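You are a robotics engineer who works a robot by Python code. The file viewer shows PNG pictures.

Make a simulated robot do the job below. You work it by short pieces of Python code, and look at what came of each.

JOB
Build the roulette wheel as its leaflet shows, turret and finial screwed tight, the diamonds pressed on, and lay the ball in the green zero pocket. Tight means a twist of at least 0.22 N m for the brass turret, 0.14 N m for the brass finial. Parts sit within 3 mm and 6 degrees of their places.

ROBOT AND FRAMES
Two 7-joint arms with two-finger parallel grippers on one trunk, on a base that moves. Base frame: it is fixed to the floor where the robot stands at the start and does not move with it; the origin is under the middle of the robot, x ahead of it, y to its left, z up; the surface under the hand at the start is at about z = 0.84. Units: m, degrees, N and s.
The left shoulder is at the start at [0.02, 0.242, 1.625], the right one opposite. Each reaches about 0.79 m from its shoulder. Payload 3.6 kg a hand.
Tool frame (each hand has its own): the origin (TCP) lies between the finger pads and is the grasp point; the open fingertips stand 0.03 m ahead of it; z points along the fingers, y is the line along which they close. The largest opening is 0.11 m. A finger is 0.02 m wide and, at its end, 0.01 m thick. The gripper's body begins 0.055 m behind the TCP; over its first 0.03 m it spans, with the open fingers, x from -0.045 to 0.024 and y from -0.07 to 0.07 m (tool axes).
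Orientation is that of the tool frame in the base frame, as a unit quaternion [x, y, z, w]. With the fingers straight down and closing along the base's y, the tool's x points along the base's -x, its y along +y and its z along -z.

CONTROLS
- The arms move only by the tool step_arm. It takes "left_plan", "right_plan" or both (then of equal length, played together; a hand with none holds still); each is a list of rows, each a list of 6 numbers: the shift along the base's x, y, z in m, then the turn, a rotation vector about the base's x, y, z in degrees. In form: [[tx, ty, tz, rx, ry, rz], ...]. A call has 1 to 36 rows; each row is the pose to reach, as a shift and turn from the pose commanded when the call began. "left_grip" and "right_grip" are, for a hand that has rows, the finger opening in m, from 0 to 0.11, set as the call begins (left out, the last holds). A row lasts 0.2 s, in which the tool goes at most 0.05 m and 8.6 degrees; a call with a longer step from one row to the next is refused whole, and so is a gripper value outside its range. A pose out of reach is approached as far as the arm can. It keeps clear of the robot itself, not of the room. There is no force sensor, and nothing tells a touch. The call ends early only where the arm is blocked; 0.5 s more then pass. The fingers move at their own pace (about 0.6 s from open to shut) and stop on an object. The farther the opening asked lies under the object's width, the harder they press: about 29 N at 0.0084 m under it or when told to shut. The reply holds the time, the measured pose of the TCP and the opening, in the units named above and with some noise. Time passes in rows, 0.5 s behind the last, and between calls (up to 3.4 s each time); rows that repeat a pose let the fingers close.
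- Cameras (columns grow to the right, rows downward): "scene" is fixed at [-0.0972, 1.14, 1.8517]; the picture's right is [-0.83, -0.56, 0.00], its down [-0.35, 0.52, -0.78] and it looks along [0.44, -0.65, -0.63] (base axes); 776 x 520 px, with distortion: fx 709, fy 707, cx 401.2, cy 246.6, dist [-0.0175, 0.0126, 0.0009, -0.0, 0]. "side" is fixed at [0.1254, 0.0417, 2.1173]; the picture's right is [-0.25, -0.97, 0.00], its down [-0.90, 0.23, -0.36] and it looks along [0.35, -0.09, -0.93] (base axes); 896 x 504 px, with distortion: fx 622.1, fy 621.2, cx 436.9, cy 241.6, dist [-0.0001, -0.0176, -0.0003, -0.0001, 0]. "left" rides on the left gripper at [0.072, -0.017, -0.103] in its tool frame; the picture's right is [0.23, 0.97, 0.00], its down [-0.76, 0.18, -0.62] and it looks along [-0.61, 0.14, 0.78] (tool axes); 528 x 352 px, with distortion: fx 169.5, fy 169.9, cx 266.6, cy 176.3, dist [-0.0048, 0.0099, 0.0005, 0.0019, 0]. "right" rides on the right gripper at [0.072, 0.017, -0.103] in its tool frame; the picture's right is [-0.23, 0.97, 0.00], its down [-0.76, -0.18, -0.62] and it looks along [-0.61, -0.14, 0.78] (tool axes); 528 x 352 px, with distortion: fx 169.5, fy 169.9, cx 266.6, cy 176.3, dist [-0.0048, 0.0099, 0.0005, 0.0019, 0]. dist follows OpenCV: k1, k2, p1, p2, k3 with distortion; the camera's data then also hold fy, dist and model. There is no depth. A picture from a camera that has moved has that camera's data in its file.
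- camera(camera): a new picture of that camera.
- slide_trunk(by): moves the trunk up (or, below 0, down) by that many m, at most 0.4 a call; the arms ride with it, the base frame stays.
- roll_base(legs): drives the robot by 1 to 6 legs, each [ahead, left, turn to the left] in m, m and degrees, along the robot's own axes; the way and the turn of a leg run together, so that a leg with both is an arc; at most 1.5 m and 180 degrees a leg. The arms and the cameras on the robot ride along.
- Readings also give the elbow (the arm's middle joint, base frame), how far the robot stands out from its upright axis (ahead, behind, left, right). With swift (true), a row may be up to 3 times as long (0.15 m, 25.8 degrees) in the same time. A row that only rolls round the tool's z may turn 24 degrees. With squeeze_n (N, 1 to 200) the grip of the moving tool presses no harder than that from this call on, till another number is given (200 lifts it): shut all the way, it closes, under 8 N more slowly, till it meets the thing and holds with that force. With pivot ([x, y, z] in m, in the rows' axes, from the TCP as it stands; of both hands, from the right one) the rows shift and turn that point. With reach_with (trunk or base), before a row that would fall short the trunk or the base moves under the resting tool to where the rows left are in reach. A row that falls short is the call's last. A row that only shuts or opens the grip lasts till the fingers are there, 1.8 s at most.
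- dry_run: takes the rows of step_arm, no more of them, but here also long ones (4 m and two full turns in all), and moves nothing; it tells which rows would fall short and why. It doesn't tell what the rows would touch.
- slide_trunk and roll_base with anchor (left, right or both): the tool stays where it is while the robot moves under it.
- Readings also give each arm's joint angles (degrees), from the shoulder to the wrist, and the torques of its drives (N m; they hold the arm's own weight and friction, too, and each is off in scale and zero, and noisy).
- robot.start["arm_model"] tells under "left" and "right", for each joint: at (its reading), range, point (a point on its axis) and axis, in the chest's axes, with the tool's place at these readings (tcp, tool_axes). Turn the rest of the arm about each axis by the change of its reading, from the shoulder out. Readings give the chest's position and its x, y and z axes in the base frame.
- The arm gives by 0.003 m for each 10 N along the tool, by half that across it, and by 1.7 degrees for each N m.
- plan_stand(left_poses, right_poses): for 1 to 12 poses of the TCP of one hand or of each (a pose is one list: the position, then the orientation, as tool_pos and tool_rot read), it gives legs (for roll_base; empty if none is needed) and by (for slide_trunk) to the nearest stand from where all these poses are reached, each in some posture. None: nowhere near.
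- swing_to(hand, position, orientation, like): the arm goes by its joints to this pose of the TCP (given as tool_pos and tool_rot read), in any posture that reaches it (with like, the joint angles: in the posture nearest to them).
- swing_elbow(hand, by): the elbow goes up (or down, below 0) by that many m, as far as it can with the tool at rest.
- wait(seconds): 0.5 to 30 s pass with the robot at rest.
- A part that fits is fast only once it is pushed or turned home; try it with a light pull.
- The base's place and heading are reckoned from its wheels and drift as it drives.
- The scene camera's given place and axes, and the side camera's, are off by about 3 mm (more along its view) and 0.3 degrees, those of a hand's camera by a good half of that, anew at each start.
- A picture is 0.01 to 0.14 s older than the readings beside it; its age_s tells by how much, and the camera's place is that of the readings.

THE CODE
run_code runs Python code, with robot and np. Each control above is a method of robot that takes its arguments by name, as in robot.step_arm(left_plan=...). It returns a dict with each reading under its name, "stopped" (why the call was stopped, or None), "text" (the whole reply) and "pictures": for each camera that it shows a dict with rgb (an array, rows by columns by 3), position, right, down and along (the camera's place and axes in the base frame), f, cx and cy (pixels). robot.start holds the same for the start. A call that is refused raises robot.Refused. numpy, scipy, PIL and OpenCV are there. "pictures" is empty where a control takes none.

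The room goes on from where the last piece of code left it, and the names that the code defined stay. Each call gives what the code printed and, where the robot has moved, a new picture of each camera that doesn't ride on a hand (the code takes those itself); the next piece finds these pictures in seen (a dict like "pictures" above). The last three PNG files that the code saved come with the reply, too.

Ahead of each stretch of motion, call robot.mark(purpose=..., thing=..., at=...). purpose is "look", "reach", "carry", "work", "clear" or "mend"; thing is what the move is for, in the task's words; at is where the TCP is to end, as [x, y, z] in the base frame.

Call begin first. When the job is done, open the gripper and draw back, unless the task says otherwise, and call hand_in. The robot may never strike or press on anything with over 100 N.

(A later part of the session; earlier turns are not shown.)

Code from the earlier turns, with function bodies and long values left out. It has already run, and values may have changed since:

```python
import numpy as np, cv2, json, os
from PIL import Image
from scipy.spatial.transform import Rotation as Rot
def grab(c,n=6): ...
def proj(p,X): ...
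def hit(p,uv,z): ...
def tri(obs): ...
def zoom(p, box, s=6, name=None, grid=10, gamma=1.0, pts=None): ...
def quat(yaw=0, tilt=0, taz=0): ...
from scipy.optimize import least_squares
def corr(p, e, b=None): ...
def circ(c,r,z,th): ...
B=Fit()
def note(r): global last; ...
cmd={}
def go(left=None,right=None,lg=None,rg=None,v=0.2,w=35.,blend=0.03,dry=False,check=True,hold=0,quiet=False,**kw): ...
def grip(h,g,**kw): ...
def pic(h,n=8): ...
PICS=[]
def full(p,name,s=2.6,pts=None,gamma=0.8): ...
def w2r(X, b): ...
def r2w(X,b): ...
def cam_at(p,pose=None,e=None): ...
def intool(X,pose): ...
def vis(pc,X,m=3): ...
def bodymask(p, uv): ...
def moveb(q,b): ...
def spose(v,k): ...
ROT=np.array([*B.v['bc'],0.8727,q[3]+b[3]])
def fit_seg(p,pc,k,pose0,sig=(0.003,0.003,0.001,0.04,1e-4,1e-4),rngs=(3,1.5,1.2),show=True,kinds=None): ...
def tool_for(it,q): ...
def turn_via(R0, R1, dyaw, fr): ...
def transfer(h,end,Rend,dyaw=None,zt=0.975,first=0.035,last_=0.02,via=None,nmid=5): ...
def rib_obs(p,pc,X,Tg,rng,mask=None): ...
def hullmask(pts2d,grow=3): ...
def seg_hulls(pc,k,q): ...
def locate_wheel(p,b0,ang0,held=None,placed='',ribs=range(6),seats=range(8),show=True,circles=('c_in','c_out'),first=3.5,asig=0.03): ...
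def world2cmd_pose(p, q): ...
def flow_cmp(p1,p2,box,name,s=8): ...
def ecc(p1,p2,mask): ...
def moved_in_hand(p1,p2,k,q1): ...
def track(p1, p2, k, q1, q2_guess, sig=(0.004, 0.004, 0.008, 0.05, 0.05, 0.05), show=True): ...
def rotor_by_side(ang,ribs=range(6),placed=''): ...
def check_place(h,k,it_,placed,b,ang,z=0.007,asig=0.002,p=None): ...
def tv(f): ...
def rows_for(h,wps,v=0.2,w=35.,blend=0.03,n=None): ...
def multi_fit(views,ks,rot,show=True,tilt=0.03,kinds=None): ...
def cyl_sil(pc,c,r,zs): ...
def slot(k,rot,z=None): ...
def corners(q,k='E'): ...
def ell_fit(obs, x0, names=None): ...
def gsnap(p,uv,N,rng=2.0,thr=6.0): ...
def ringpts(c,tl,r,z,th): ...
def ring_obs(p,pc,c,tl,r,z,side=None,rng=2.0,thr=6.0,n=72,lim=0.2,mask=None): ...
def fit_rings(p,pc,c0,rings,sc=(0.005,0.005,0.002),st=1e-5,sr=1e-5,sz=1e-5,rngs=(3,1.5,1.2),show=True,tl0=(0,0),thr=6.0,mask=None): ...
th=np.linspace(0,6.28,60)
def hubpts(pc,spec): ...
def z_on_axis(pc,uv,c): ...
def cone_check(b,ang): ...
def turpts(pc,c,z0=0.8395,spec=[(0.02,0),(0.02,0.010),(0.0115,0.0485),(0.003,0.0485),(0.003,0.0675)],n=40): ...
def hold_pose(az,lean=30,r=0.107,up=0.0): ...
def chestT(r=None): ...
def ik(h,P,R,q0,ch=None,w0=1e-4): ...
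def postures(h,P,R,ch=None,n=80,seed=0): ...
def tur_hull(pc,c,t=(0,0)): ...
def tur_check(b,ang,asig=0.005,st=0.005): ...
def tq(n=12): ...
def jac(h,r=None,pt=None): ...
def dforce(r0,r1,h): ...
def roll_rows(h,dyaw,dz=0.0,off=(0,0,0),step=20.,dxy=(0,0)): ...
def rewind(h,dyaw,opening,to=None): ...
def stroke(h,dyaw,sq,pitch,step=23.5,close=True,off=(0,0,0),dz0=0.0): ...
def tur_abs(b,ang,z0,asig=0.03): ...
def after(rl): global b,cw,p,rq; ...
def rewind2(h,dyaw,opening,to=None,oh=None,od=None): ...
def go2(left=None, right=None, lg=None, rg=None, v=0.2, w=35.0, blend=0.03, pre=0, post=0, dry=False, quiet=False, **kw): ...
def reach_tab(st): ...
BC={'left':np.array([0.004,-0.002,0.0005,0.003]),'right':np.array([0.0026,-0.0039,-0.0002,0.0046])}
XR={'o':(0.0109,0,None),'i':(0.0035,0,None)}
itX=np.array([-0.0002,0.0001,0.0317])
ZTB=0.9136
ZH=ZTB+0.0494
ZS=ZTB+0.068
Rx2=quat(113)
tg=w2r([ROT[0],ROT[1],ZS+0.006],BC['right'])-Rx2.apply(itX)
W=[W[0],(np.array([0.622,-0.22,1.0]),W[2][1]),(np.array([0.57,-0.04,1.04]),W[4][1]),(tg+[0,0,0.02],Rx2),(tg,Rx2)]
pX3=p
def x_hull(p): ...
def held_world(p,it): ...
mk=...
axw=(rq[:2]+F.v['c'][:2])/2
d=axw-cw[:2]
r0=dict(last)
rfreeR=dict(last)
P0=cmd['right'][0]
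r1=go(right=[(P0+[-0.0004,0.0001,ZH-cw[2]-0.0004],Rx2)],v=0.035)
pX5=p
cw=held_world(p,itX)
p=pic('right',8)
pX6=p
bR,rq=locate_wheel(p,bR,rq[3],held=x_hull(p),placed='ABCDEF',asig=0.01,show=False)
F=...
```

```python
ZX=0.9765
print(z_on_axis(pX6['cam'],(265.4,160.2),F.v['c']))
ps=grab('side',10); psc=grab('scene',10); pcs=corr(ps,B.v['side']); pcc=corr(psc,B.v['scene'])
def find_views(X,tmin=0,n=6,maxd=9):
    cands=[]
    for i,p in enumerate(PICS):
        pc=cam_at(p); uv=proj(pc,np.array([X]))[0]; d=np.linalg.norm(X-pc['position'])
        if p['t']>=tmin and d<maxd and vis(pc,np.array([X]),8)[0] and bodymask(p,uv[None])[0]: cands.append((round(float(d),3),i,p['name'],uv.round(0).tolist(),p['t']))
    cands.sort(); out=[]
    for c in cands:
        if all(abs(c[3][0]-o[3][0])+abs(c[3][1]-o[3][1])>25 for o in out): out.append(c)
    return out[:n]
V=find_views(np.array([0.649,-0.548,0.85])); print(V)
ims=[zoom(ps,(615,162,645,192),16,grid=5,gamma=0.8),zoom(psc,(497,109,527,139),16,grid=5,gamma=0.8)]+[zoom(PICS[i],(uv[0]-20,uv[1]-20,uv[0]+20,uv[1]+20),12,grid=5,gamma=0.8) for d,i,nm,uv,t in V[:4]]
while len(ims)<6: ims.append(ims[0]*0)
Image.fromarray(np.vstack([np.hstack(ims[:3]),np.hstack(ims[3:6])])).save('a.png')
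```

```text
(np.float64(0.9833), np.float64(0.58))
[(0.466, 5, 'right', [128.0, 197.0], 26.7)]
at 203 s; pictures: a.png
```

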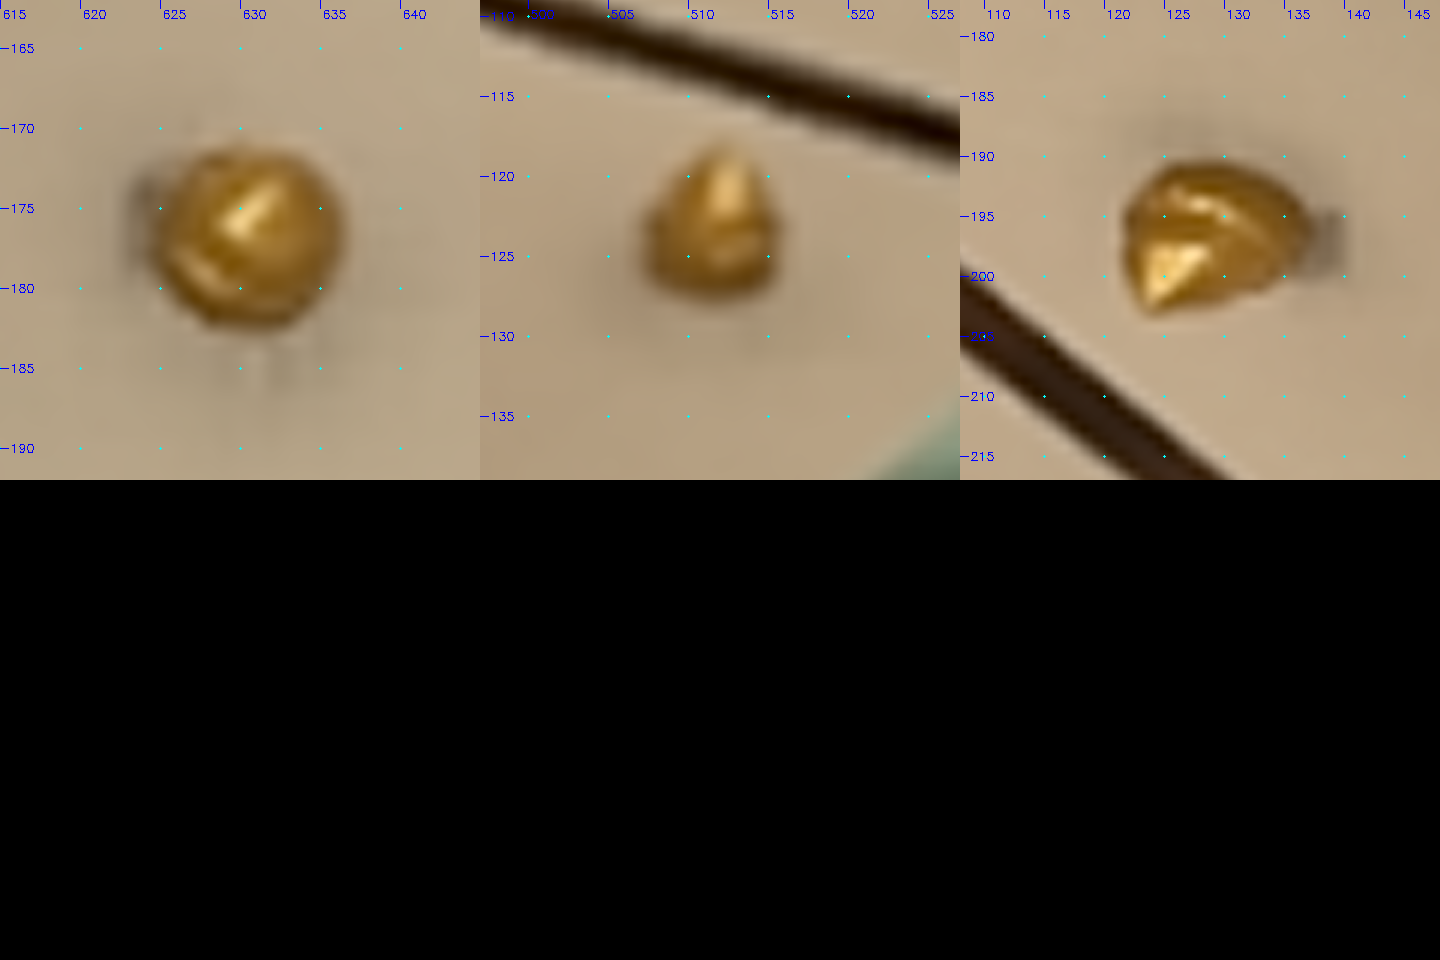

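```python
FI=hit(pcs,(630.2,177.0),0.846); print(FI, tri([(pcs,(630.2,177.0)),(pcc,(511.3,124.3))]), tri([(pcs,(632.5,173.3)),(pcc,(512.4,118.3))]))
gf=w2r([FI[0],FI[1],0.8395+0.0015+0.03],np.array([0.0012,-0.0029,-0.0005,0.0])); Rf=quat(185)
robot.mark(purpose='reach',thing='brass finial',at=gf.tolist())
P0,R0=cmd['right']
W=[(P0+[0,0,0.035],R0),(np.array([0.56,-0.1,1.03]),quat(135)),(np.array([0.635,-0.47,0.97]),quat(178)),(gf+[0,0,0.055],Rf),(gf+[0,0,0.03],Rf)]
go(right=W,v=0.25,w=40,blend=0.02)
p=pic('right',8); pF1=p
full(p,'a.png')
zoom(p,(235,105,295,165),16,'b.png',10,gamma=0.8)
```

```text
[ 0.64969175 -0.54641593  0.846     ] (array([ 0.65014131, -0.5466376 ,  0.84546154]), [array([-0.05, -0.08]), array([0.07, 0.03])]) (array([ 0.64868711, -0.54550164,  0.86607308]), [array([0.04, 0.07]), array([-0.06, -0.02])])
right pos [ 0.6489 -0.5441  0.9011] yaw -174.8 err mm [ 0.4 -0.6 -0.4] deg [-0.01  0.34  0.16] w 0.0402 
   q [45.2, 52.1, -45.3, 63.4, 93.3, -96.5, -153.8] elbow [0.3621, -0.5266, 1.1519] 
   tq [12.24, 7.43, 4.41, 2.33, -0.02, 0.11, 0.03]
t 207.1 stopped None ["right joints allow a turn about the tool's z of: [320.0, -10.0]"] chest [0.1924, -0.0537, 1.2948]
at 207 s; pictures: scene, side, a.png, b.png
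```

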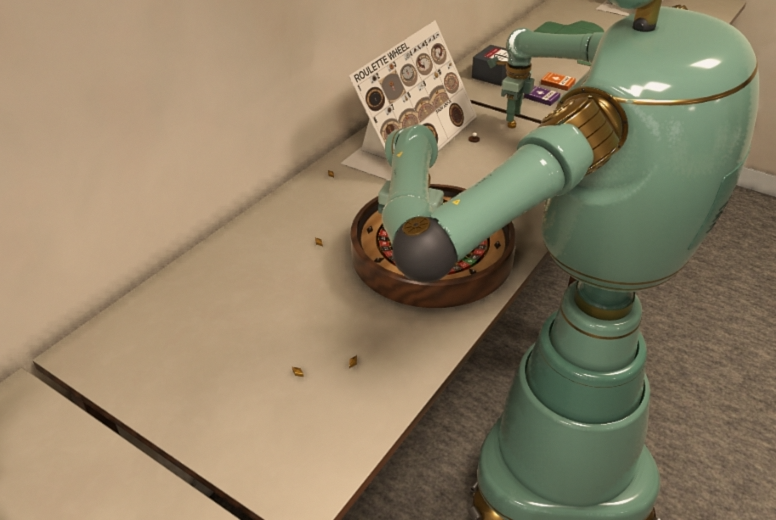

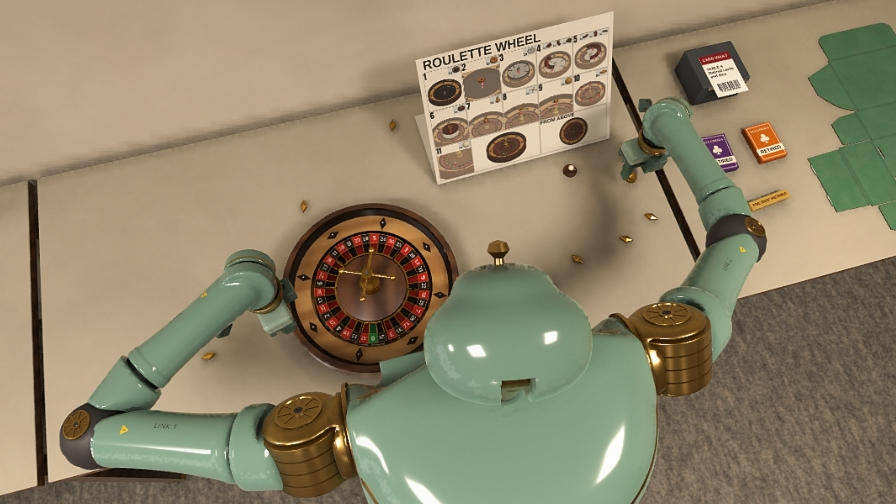

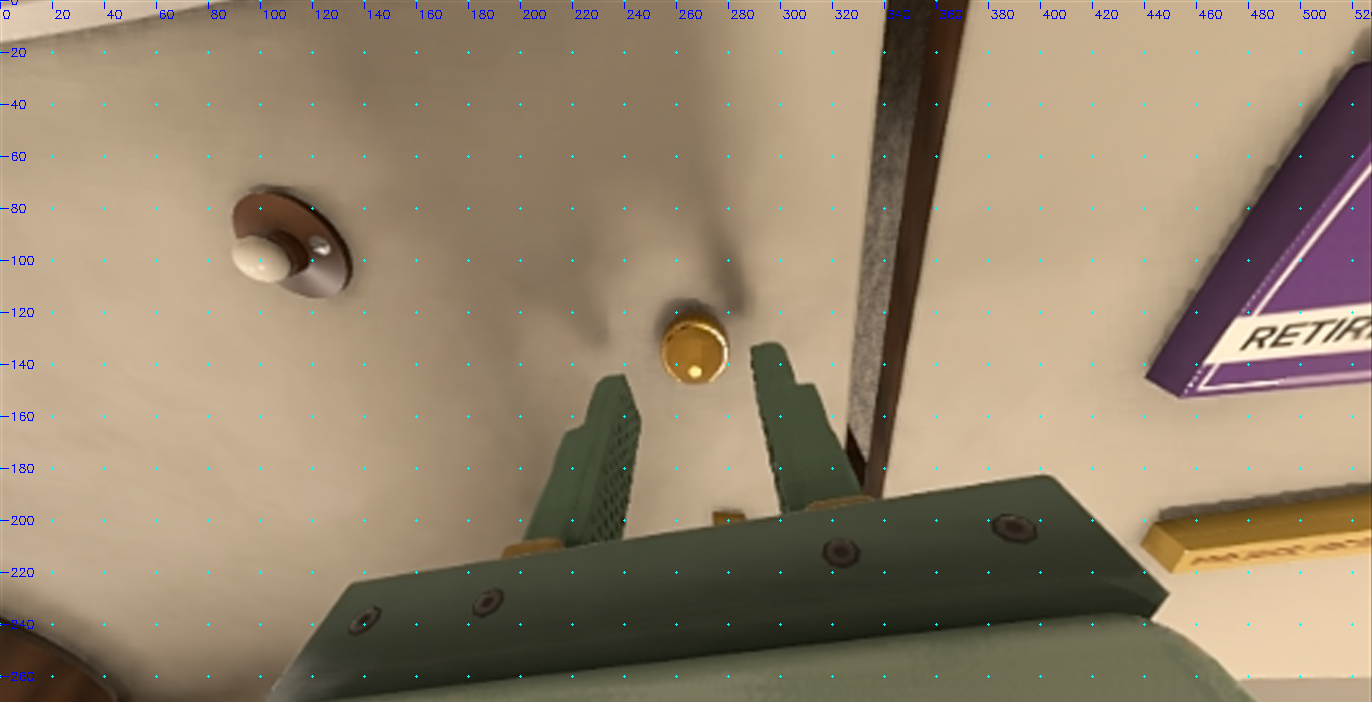

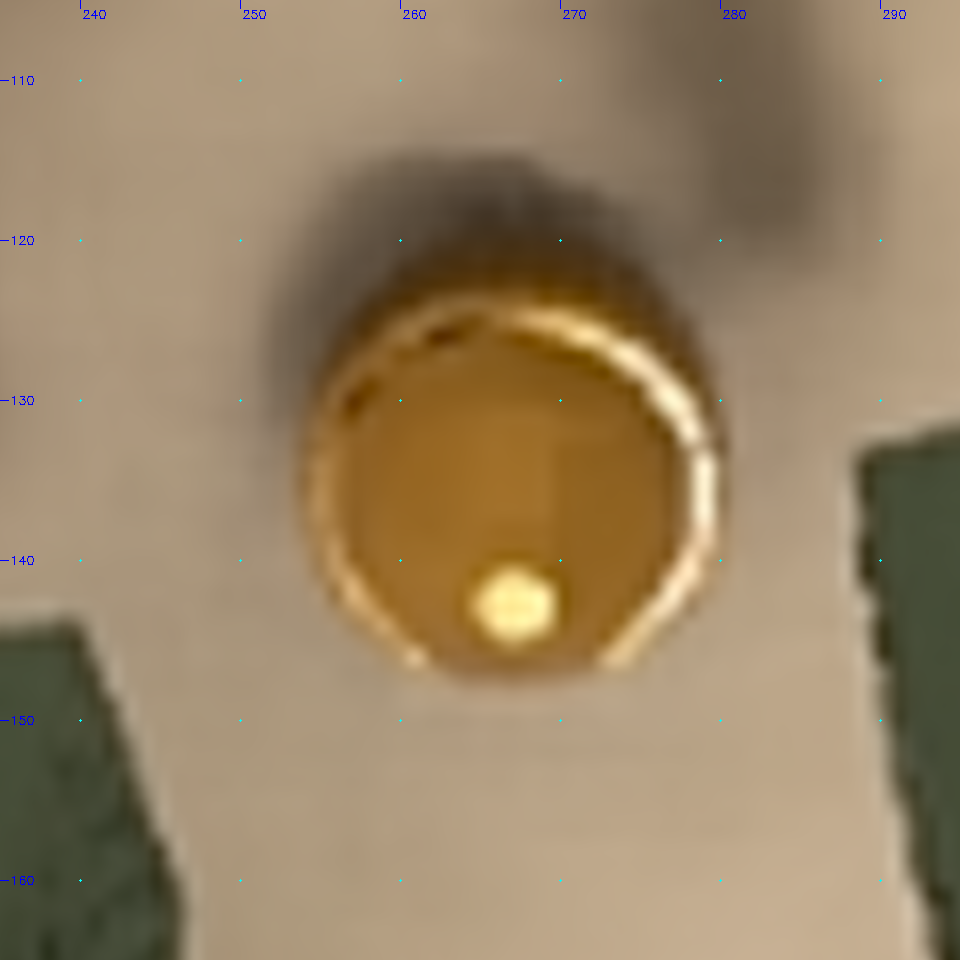

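```python
pc=cam_at(pF1); zt=0.8395+0.0008
FR={'b':(0.0125,0.0,'near'),'k':(0.0125,0.010,'far'),'t':(0.0025,0.0262,None)}
c0=hit(pc,(267.1,142.7),zt+0.0262); c0[2]=zt; print(c0)
F=fit_rings(pF1,pc,c0,{'b':(0.0125,0.0,'near'),'t':(0.0025,0.0262,None)},sc=(0.002,0.002,0.0003),sr=0.0007,sz=0.001,rngs=(1.5,1.0),thr=6)
cF=F.v['c']
zoom(pF1,(235,105,295,165),16,'b.png',10,gamma=0.6,pts=np.vstack([proj(pc,circ(cF,r,cF[2]+z,th)) for r,z in[(0.0125,0),(0.0125,0.009),(0.0025,F.v['t'][1])]]))
zoom(pF1,(75,60,150,125),12,'a.png',10,gamma=0.8)
print((cF-gf)*1000)
```

```text
[ 0.65104753 -0.54476812  0.8403    ]
{'c': [0.6504, -0.5448, 0.8403], 't': [0.002, 0.0266], 'b': [0.0122, -0.0]} sd [0.31 0.07 0.3 ] rms 0.55 [24, 72]
[  1.91731613  -1.31898783 -31.19278883]
at 207 s; pictures: b.png, a.png
```

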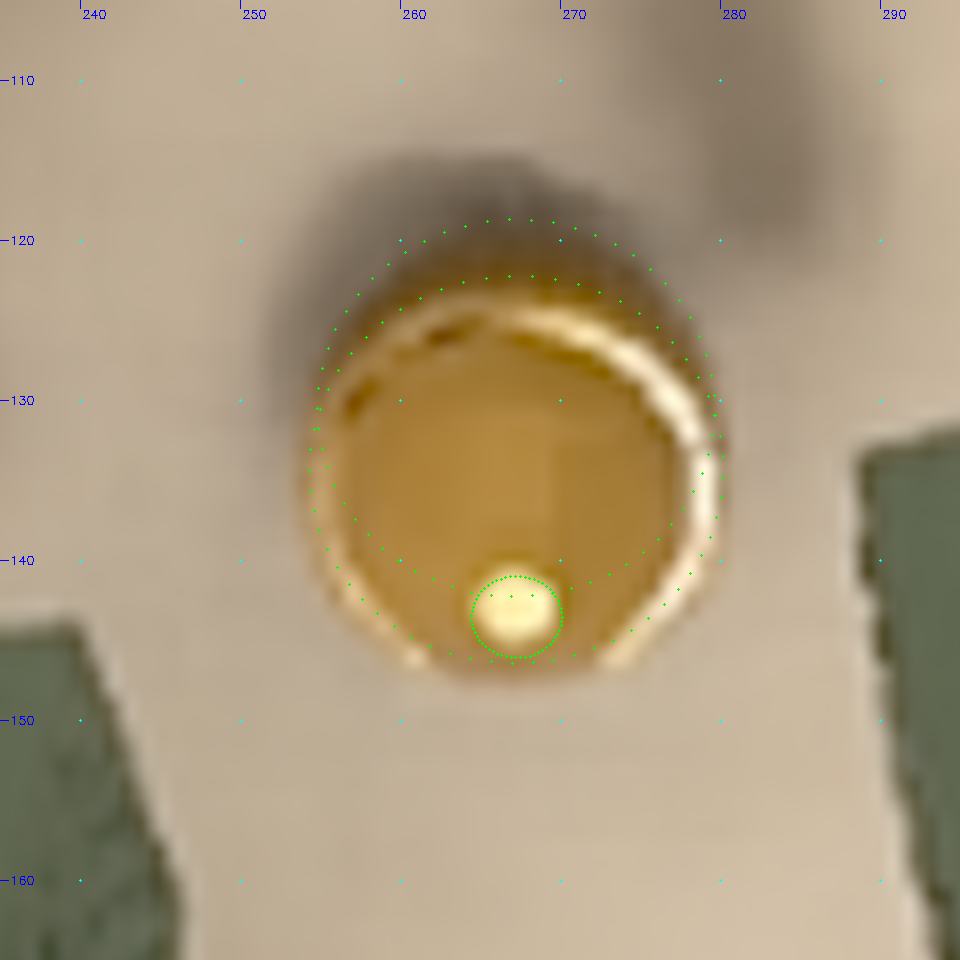

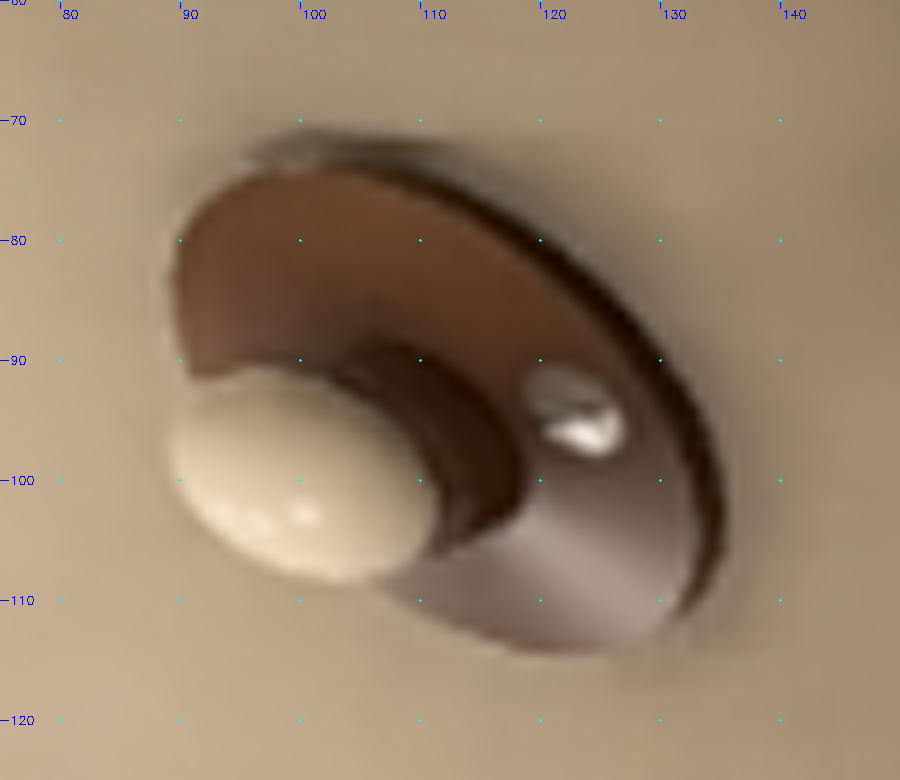

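```python
gf=np.array([0.6507,-0.5448,0.8728]); Rf=Rot.from_rotvec(np.radians([0,-0.25,0]))*quat(185)
go(right=[(gf,Rf)],v=0.05)
grip('right',0.0,squeeze_n=200)
p=pic('right',8); pF2=p; pc=cam_at(p)
FR={'b':(0.0124,0.0,'near'),'k':(0.0128,0.012,'far'),'t':(0.002,0.0262,None)}
F=fit_rings(p,pc,np.array([0.6507,-0.5448,0.8403]),FR,sc=(0.002,0.002,0.0005),sr=0.0005,sz=0.0007,rngs=(2,1.0),thr=6)
print('in tool',intool(F.v['c'],p['cmd'])*1000)
zoom(p,(235,120,295,180),16,'b.png',10,gamma=0.7,pts=np.vstack([e[2] for e in F.E]))
```

```text
right pos [ 0.6506 -0.5447  0.8732] yaw -174.7 err mm [-0.1  0.1  0.4] deg [-0.1  -0.1   0.27] w 0.0402 
   q [44.4, 49.1, -45.3, 57.8, 89.8, -91.6, -158.4] elbow [0.3706, -0.5187, 1.1415] 
   tq [12.76, 7.44, 4.1, 2.43, 0.06, 0.08, 0.03]
t 208.6 stopped None ["right joints allow a turn about the tool's z of: [330.0, -10.0]"] chest [0.1923, -0.0537, 1.2948]
right pos [ 0.6503 -0.5443  0.8735] yaw -174.7 err mm [-0.4  0.5  0.7] deg [-0.1  -0.1   0.27] w 0.0244 
   q [44.4, 49.2, -45.3, 58.2, 89.9, -91.7, -158.2] elbow [0.3706, -0.5187, 1.1415] 
   tq [12.79, 7.58, 3.97, 2.23, 0.12, 0.0, -0.05]
t 209.8 stopped None ["right joints allow a turn about the tool's z of: [330.0, -10.0]"] chest [0.1924, -0.0537, 1.2948]
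{'c': [0.6508, -0.5452, 0.8403], 't': [0.0019, 0.0268], 'b': [0.0124, -0.0], 'k': [0.0124, 0.0125]} sd [0.38 0.07 0.49] rms 0.82 [13, 18, 72]
in tool [-3.11299918e-02  4.06124504e-01  3.24573303e+01]
at 210 s; pictures: scene, side, b.png
```

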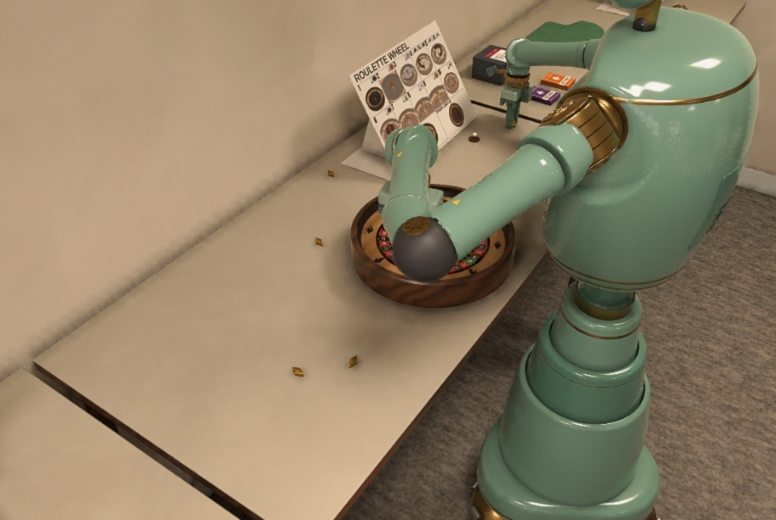

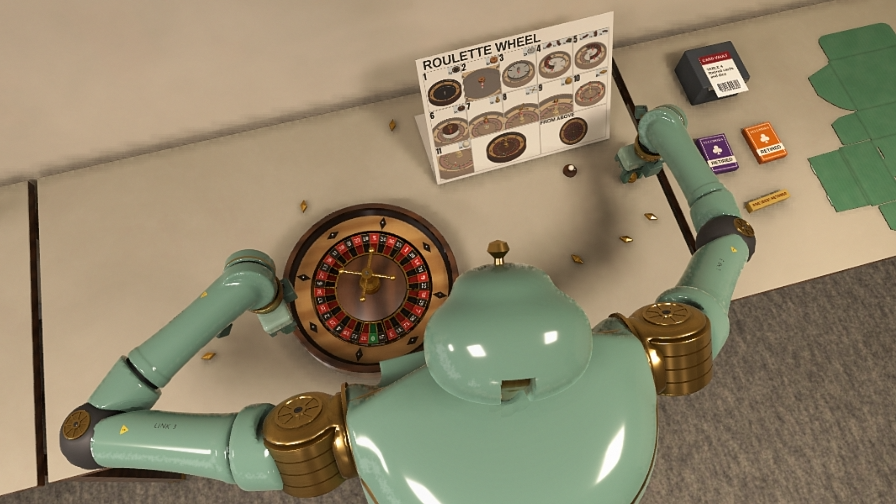

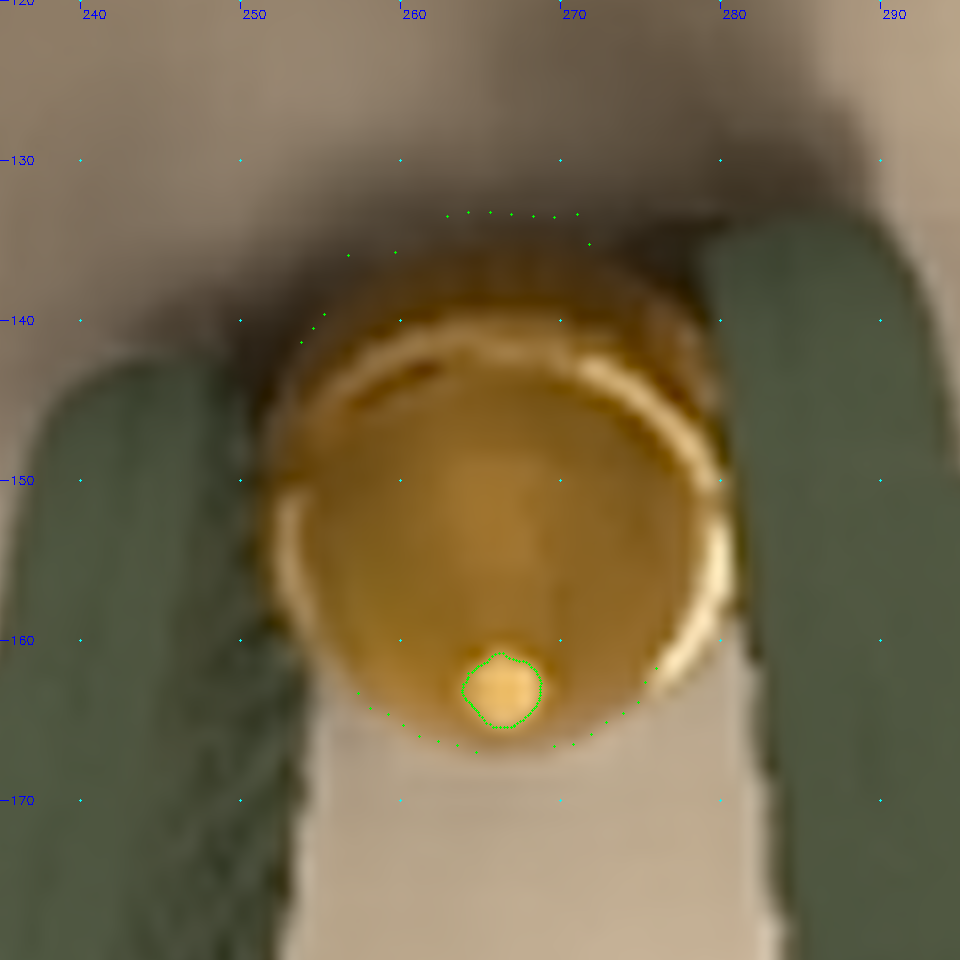

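```python
itF=np.array([-0.0004,0.0003,0.0333]); ZS=0.9833
BC['right']=np.array([0.0036,-0.0030,0.0,0.0003])
Rf2=quat(288)
tg=w2r([ROT[0],ROT[1],ZS+0.005],BC['right'])-Rf2.apply(itF); print(tg)
P0,R0=cmd['right']
Wr=[(P0+[0,0,0.04],R0),(np.array([0.635,-0.45,0.98]),quat(197)),(np.array([0.56,-0.08,1.04]),quat(262)),(tg+[0,0,0.018],Rf2),(tg,Rf2)]
Ph,Rh=hold_pose(115); Ph=w2r(Ph,BC['left'])
Wl=[(Ph+Rh.apply([0,0,-0.025])+[0,0,0.015],Rh),(Ph+[0,0,0.005],Rh)]
robot.mark(purpose='carry',thing='brass finial',at=(tg-[0,0,0.008]).tolist())
r=go(left=Wl,right=Wr,lg=0.0,v=0.23,w=40,blend=0.015); rfreeL=dict(r); rfreeR=dict(r)
p=pic('right',8); pF3=p; pl=pic('left',8)
XA=np.radians(113-45)
def cross_hull(pc,a0=None):
    a0=XA if a0 is None else a0; H=[]; c=np.array([ROT[0],ROT[1],ZX-0.0058])
    for k in range(4):
        u=np.array([np.cos(a0+k*np.pi/2),np.sin(a0+k*np.pi/2),0]); ring=0.009*np.c_[np.cos(th),np.sin(th),0*th]
        X=np.vstack([c+u*0.05+ring,c+ring])
        if ((X-pc['position'])@pc['along']).min()>0.02: H.append(proj(pc,X))
    return H
bR,rq=locate_wheel(p,BC['right'],ROT[3],held=cross_hull(moveb(cam_at(p),BC['right'])),placed='ABCDEF',asig=0.01)
bL,_=locate_wheel(pl,BC['left'],rq[3],placed='ABCDEF',asig=0.005)
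cw=held_world(p,itF); print('finial - rotor axis',((cw-rq[:3])*1000).round(2),cw)
full(p,'a.png'); full(pl,'c.png')
zoom(p,(195,85,335,185),9,'b.png',10,gamma=0.8,pts=np.vstack([proj(p['cam'],circ(rq,r,z,th)) for r,z in[(0.0109,ZX),(0.0188,0.915)]]))
```

```text
[0.52733029 0.0828899  1.0216    ]
left pos [0.4799 0.1857 0.9192] yaw -64.9 err mm [ 0.9 -0.4 -0.9] deg [-0.36 -0.11  0.11] w 0.0 
   q [24.4, 73.0, -59.9, 127.4, 72.3, -49.2, -0.6] elbow [0.2673, 0.4783, 1.1927] 
   tq [5.13, 7.63, 5.07, 3.15, 0.03, 0.48, 0.13]
right pos [0.5246 0.0818 1.0218] yaw -72.0 err mm [-2.7 -1.1  0.2] deg [-0.09  0.07 -0.02] w 0.0244 
   q [62.1, -13.8, -71.9, 80.3, 104.8, -136.5, -153.2] elbow [0.4676, -0.1947, 1.1437] 
   tq [12.37, -6.77, 4.57, 3.32, 0.02, 0.12, -0.07]
t 214.6 stopped None ["left joints allow a turn about the tool's z of: [170.0, -170.0]", "right joints allow a turn about the tool's z of: [360.0, -20.0]"] chest [0.1936, -0.0525, 1.2941]
b mm [ 1.27 -1.99  1.21 -1.53] sd [0.39 0.32 0.11 1.16] tilt [-0.02 -0.08] rotor -176.30+-0.16 rc [ 0.31 -0.01  0.2 ] rms 0.57 [77, 66, 44] rib 0
    A off mm [ 0.18 -0.27 -0.03] deg 0.10 12
    B off mm [ 0.72 -0.07  0.25] deg -0.19 47
    C off mm [ 0.07 -0.39  0.08] deg 0.03 29
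    D off mm [ 0.44  0.88 -0.  ] deg -0.25 63
    E off mm [-0.    0.23 -0.12] deg 0.09 11
    F off mm [-0.17 -0.41  0.02] deg -0.07 33
b mm [ 3.82 -1.24 -0.59  1.94] sd [0.14 0.17 0.14 1.62] tilt [-0.28 -0.06] rotor -176.28+-0.19 rc [0.32 0.09 0.12] rms 0.78 [35, 24, 48] rib 0
    A off mm [0.39 0.01 0.  ] deg -0.09 10
    B off mm [ 0.52 -0.05  0.32] deg -0.20 53
    C off mm [-0.32 -0.55  0.04] deg 0.00 26
    D off mm [ 0.82  1.   -0.2 ] deg 0.10 28
    F off mm [-0.16 -0.15  0.07] deg -0.09 37
finial - rotor axis [ -2.59   1.03 116.61] [0.52905799 0.08061827 0.9895108 ]
at 215 s; pictures: scene, side, a.png, c.png, b.png
```

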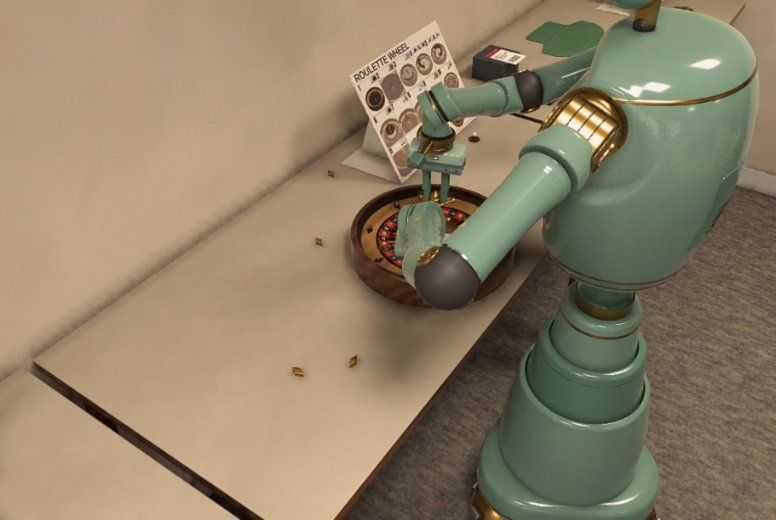

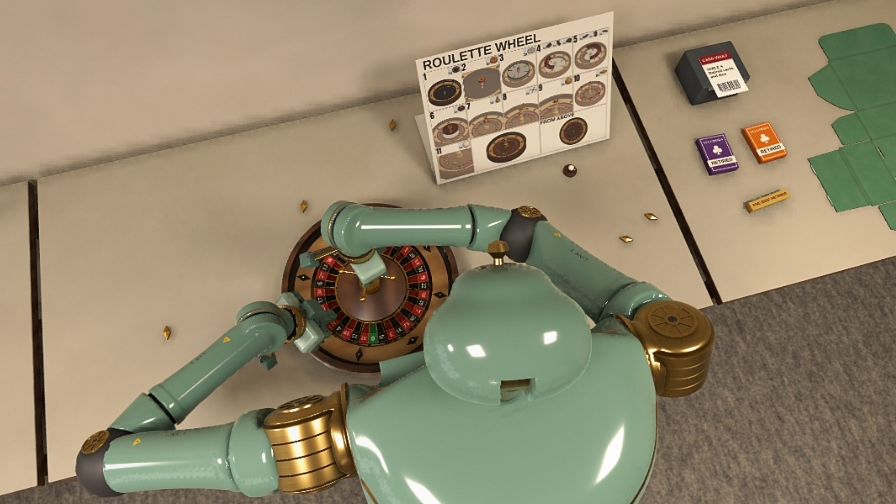

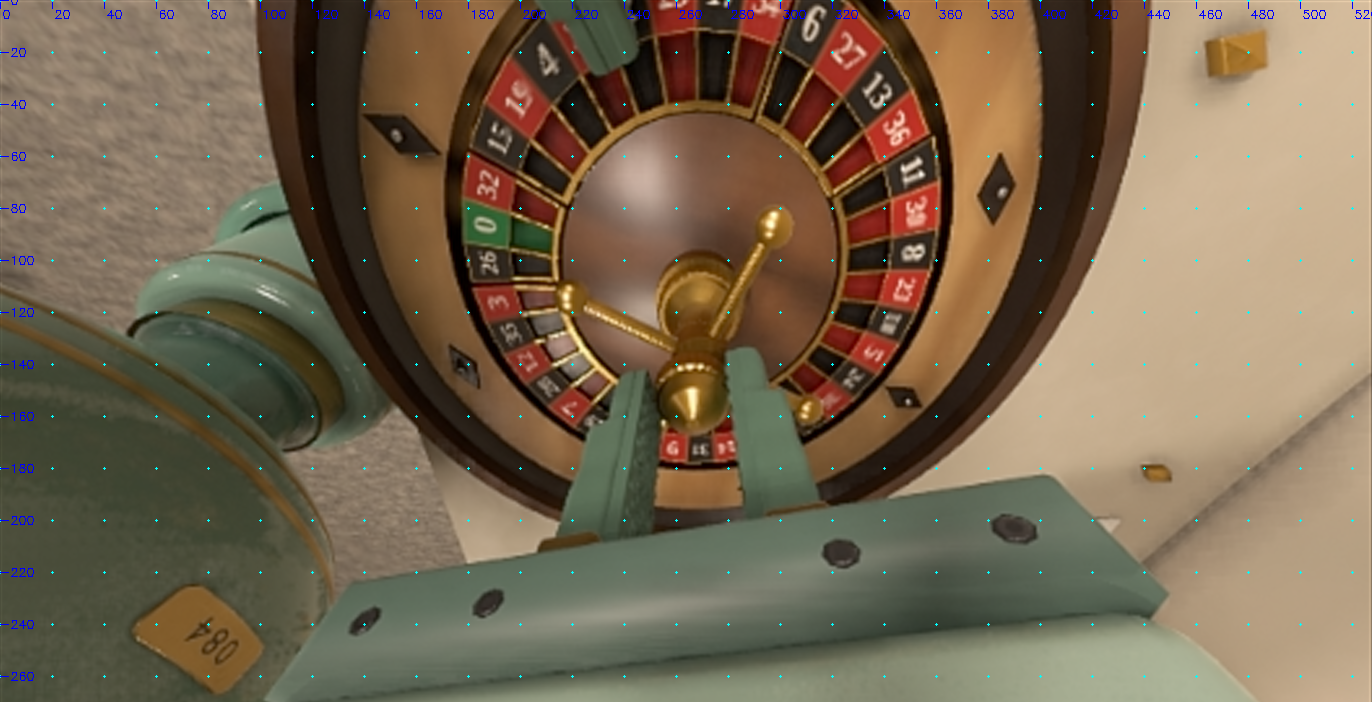

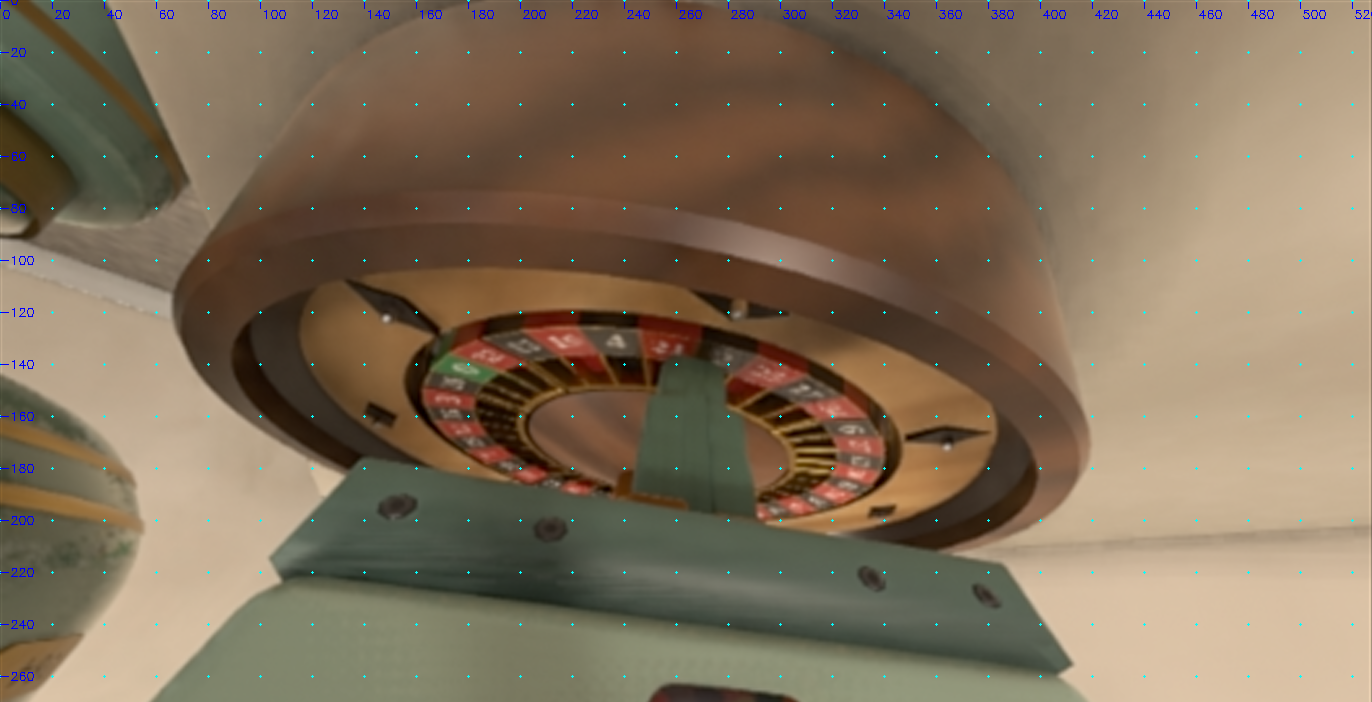

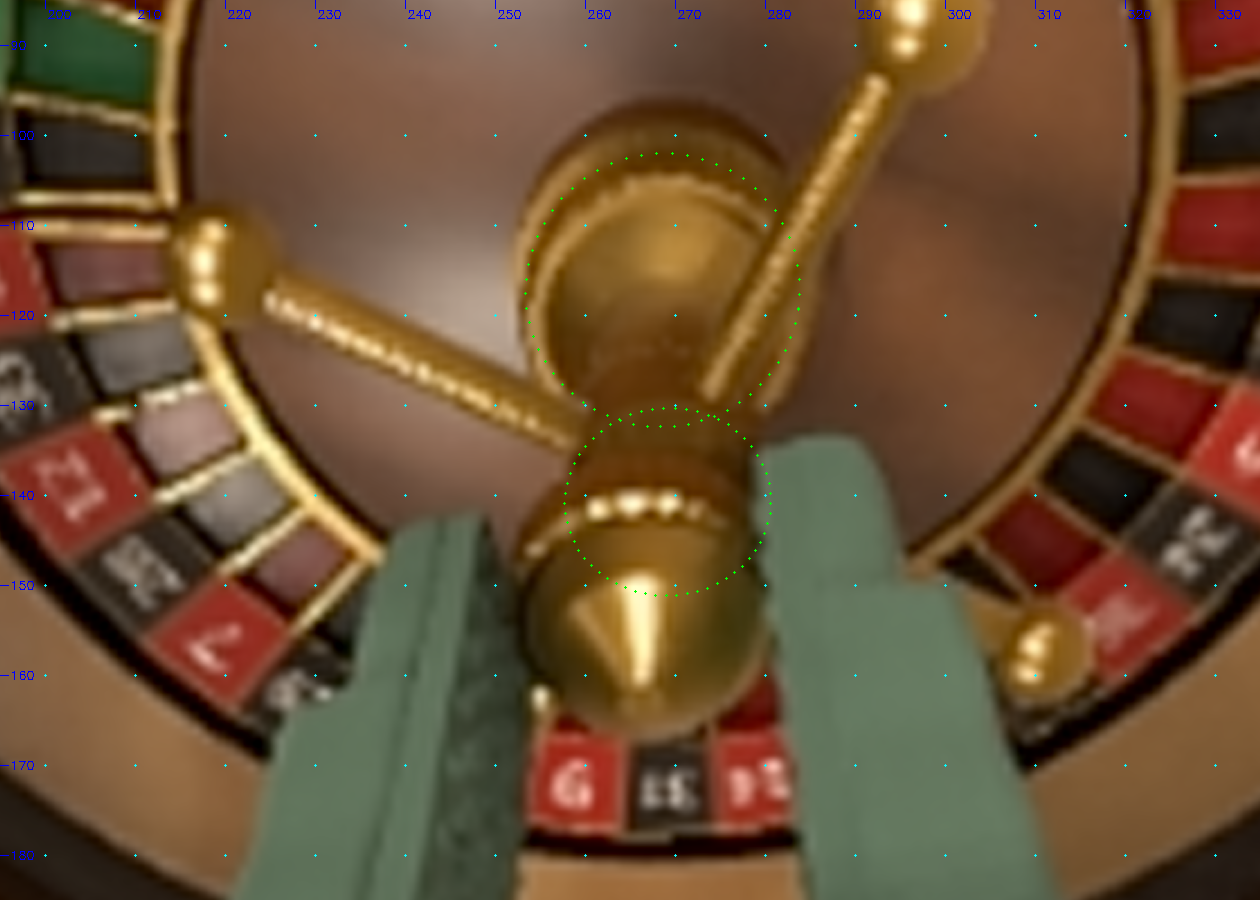

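```python
def ball_axis(p,uvs):
    X=np.array([hit(p['cam'],uv,ZX-0.0058) for uv in uvs]); o=least_squares(lambda c:np.linalg.norm(X[:,:2]-c,axis=1)-0.05,ROT[:2]); return o.x,(o.fun*1000).round(2),np.degrees(np.arctan2(X[:,1]-o.x[1],X[:,0]-o.x[0])).round(1)
print(ball_axis(pF3,[(297.3,88),(219,114.5),(310,157)]),rq[:2])
P0=cmd['right'][0]
r0=dict(last)
r1=go(right=[(P0+[0.0021,-0.0009,-0.003],Rf2)],left=[(cmd['left'][0]-[0,0,0.0062],Rh)],v=0.02)
print('left',dforce(r0,r1,'left'))
def fin_check(b,ang):
    p=pic('right',8); b,rq=locate_wheel(p,b,ang,held=cross_hull(moveb(cam_at(p),b)),placed='ABCDEF',asig=0.02,show=False)
    cw=held_world(p,itF); print('b',(b*1000).round(2),'rotor %.2f'%np.degrees(rq[3]),'finial - rotor axis',((cw-rq[:3])*1000).round(2)[:2],'z %.4f'%cw[2],'tilt',np.degrees(p['t2']).round(2)); return p,b,rq,cw
p,bR,rq,cw=fin_check(bR,rq[3]); pF4=p
zoom(p,(195,75,335,185),9,'b.png',10,gamma=0.8,pts=np.vstack([proj(p['cam'],circ(rq,r,z,th)) for r,z in[(0.0109,ZX),(0.0188,0.915)]]))
```

```text
(array([0.53056968, 0.07999887]), array([ 0.01, -0.38, -0.38]), array([ 66.6, 157.4, -21.5])) [0.53164653 0.07959222]
left pos [0.4805 0.1862 0.9148] yaw -64.7 err mm [1.5 0.1 0.9] deg [-0.2  -0.22  0.25] w 0.0 
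   q [24.1, 72.6, -60.1, 126.6, 71.9, -48.5, -1.3] elbow [0.265, 0.4786, 1.1891] 
   tq [3.3, 7.25, 3.42, 2.18, 0.02, 0.09, 0.14]
right pos [0.5279 0.0798 1.0186] yaw -72.2 err mm [-1.5 -2.2 -0. ] deg [-0.09  0.07 -0.18] w 0.0244 
   q [61.6, -13.8, -71.5, 79.6, 103.7, -136.0, -154.4] elbow [0.4683, -0.1923, 1.1424] 
   tq [12.74, -6.07, 4.36, 3.7, 0.01, 0.06, -0.06]
t 215.7 stopped None ["left joints allow a turn about the tool's z of: [170.0, -180.0]", "right joints allow a turn about the tool's z of: [360.0, -20.0]"] chest [0.1932, -0.0526, 1.2941]
left [-0.  -1.2 -6.1]
b [ 2.57 -1.89  0.7  -2.14] rotor -176.55 finial - rotor axis [0.76 0.2 ] z 0.9860 tilt [0.01 0.01]
at 216 s; pictures: scene, side, b.png
```

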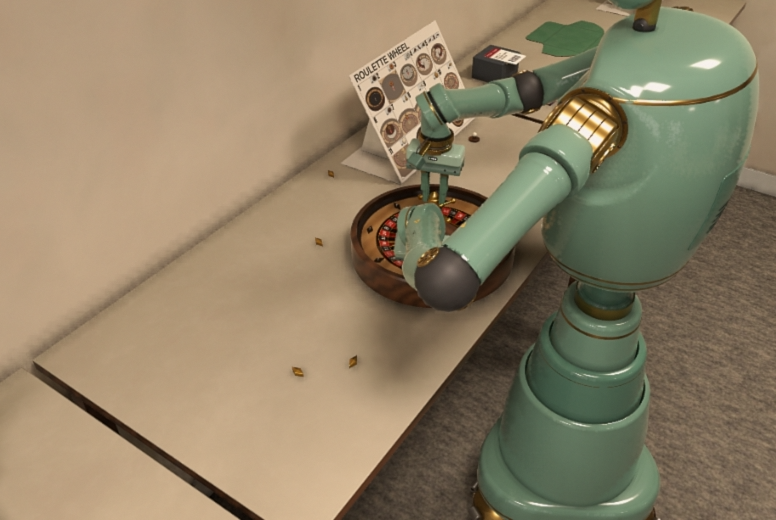

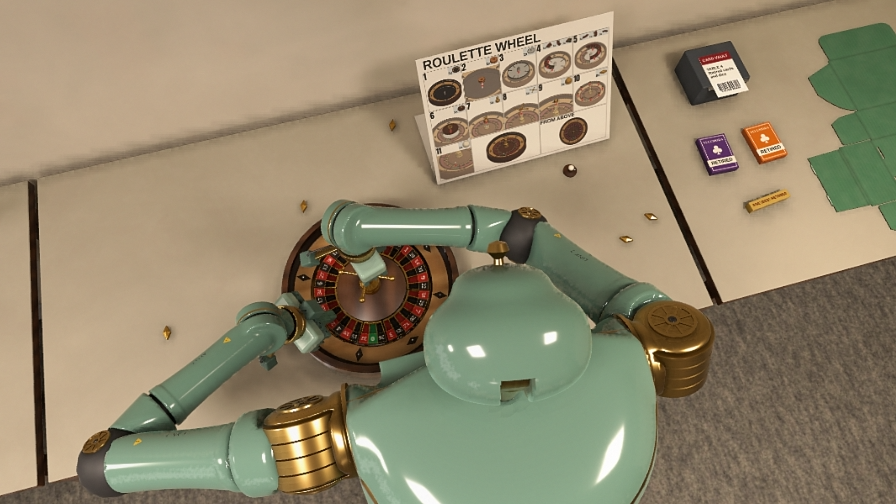

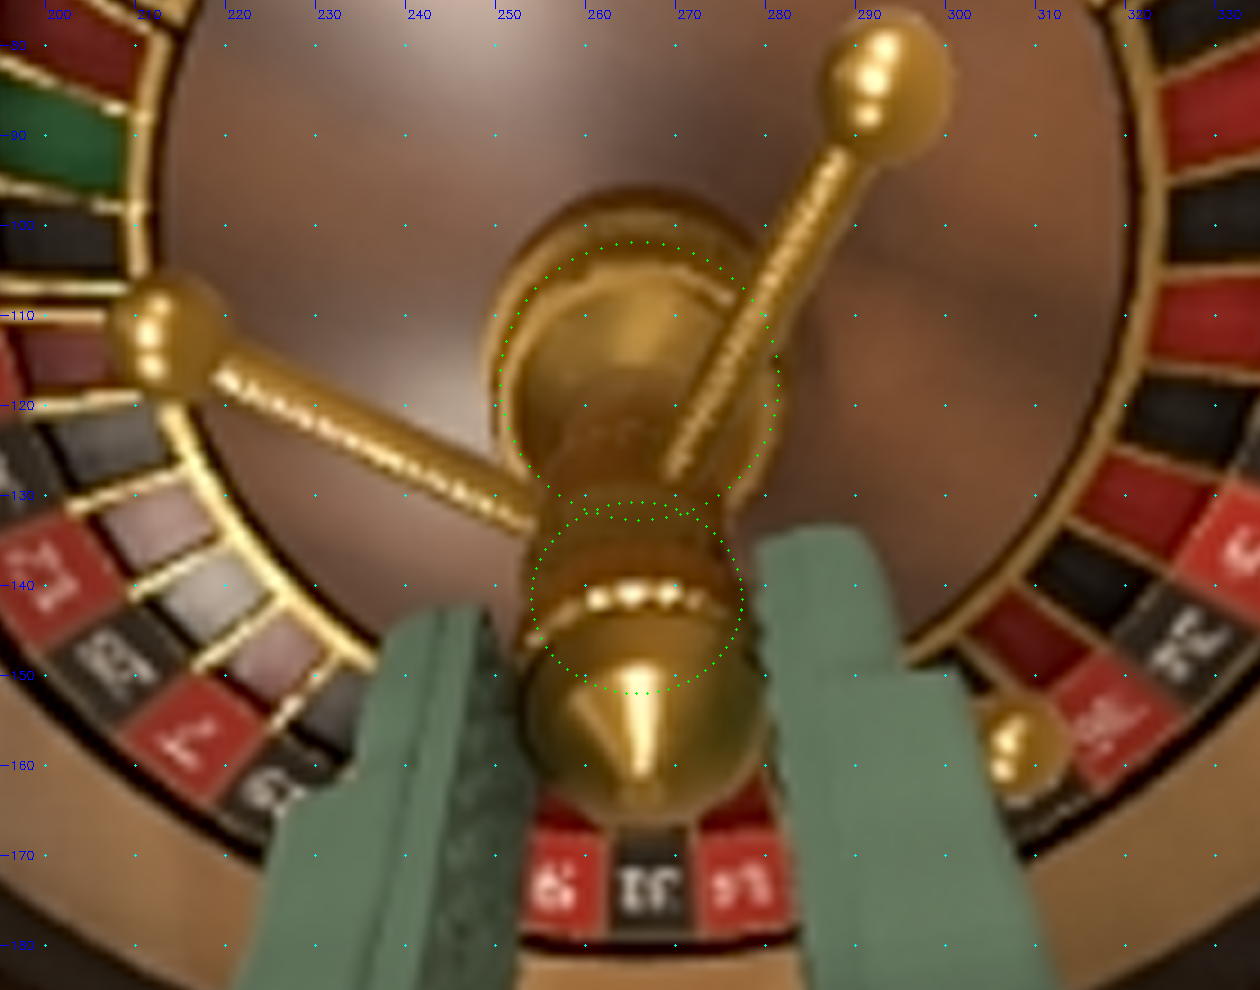

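```python
c,res,ang=ball_axis(pF4,[(293.3,84.7),(214,112.5),(307.6,157.3)]); print(c,res,ang,rq[:2])
stud=0.65*(c+[0.00045,0.0002])+0.35*rq[:2]; d=stud-cw[:2]; print(d*1000)
P0=cmd['right'][0]; r0=dict(last); rfreeR=dict(last)
r1=go(right=[(P0+[d[0],d[1],-0.0008],Rf2),(P0+[d[0],d[1],-0.006],Rf2)],v=0.015,blend=0.0005)
print('right',dforce(r0,r1,'right'))
p,bR,rq,cw=fin_check(bR,rq[3]); pF5=p
zoom(p,(195,75,335,185),9,'b.png',10,gamma=0.8)
```

```text
[0.5305162  0.08157767] [ 0.   -0.34 -0.34] [ 67.6 157.  -22.4] [0.53164925 0.07963147]
[-1.20704523  1.19617678]
right pos [0.5266 0.0826 1.0157] yaw -72.0 err mm [-1.6 -0.6  3.1] deg [-0.16 -0.03 -0.02] w 0.0244 
   q [61.1, -14.0, -71.6, 79.3, 102.7, -135.6, -155.1] elbow [0.466, -0.1913, 1.1398] 
   tq [10.53, -5.65, 3.07, 2.17, -0.08, 0.17, -0.05]
t 216.8 stopped None ["right joints allow a turn about the tool's z of: [360.0, -20.0]"] chest [0.1927, -0.0533, 1.2948]
right [ 0.8  1.9 -7.4]
b [ 3.04 -2.15  3.3  -1.5 ] rotor -176.40 finial - rotor axis [-0.16  1.18] z 0.9826 tilt [ 0.06 -0.02]
at 217 s; pictures: scene, side, b.png
```

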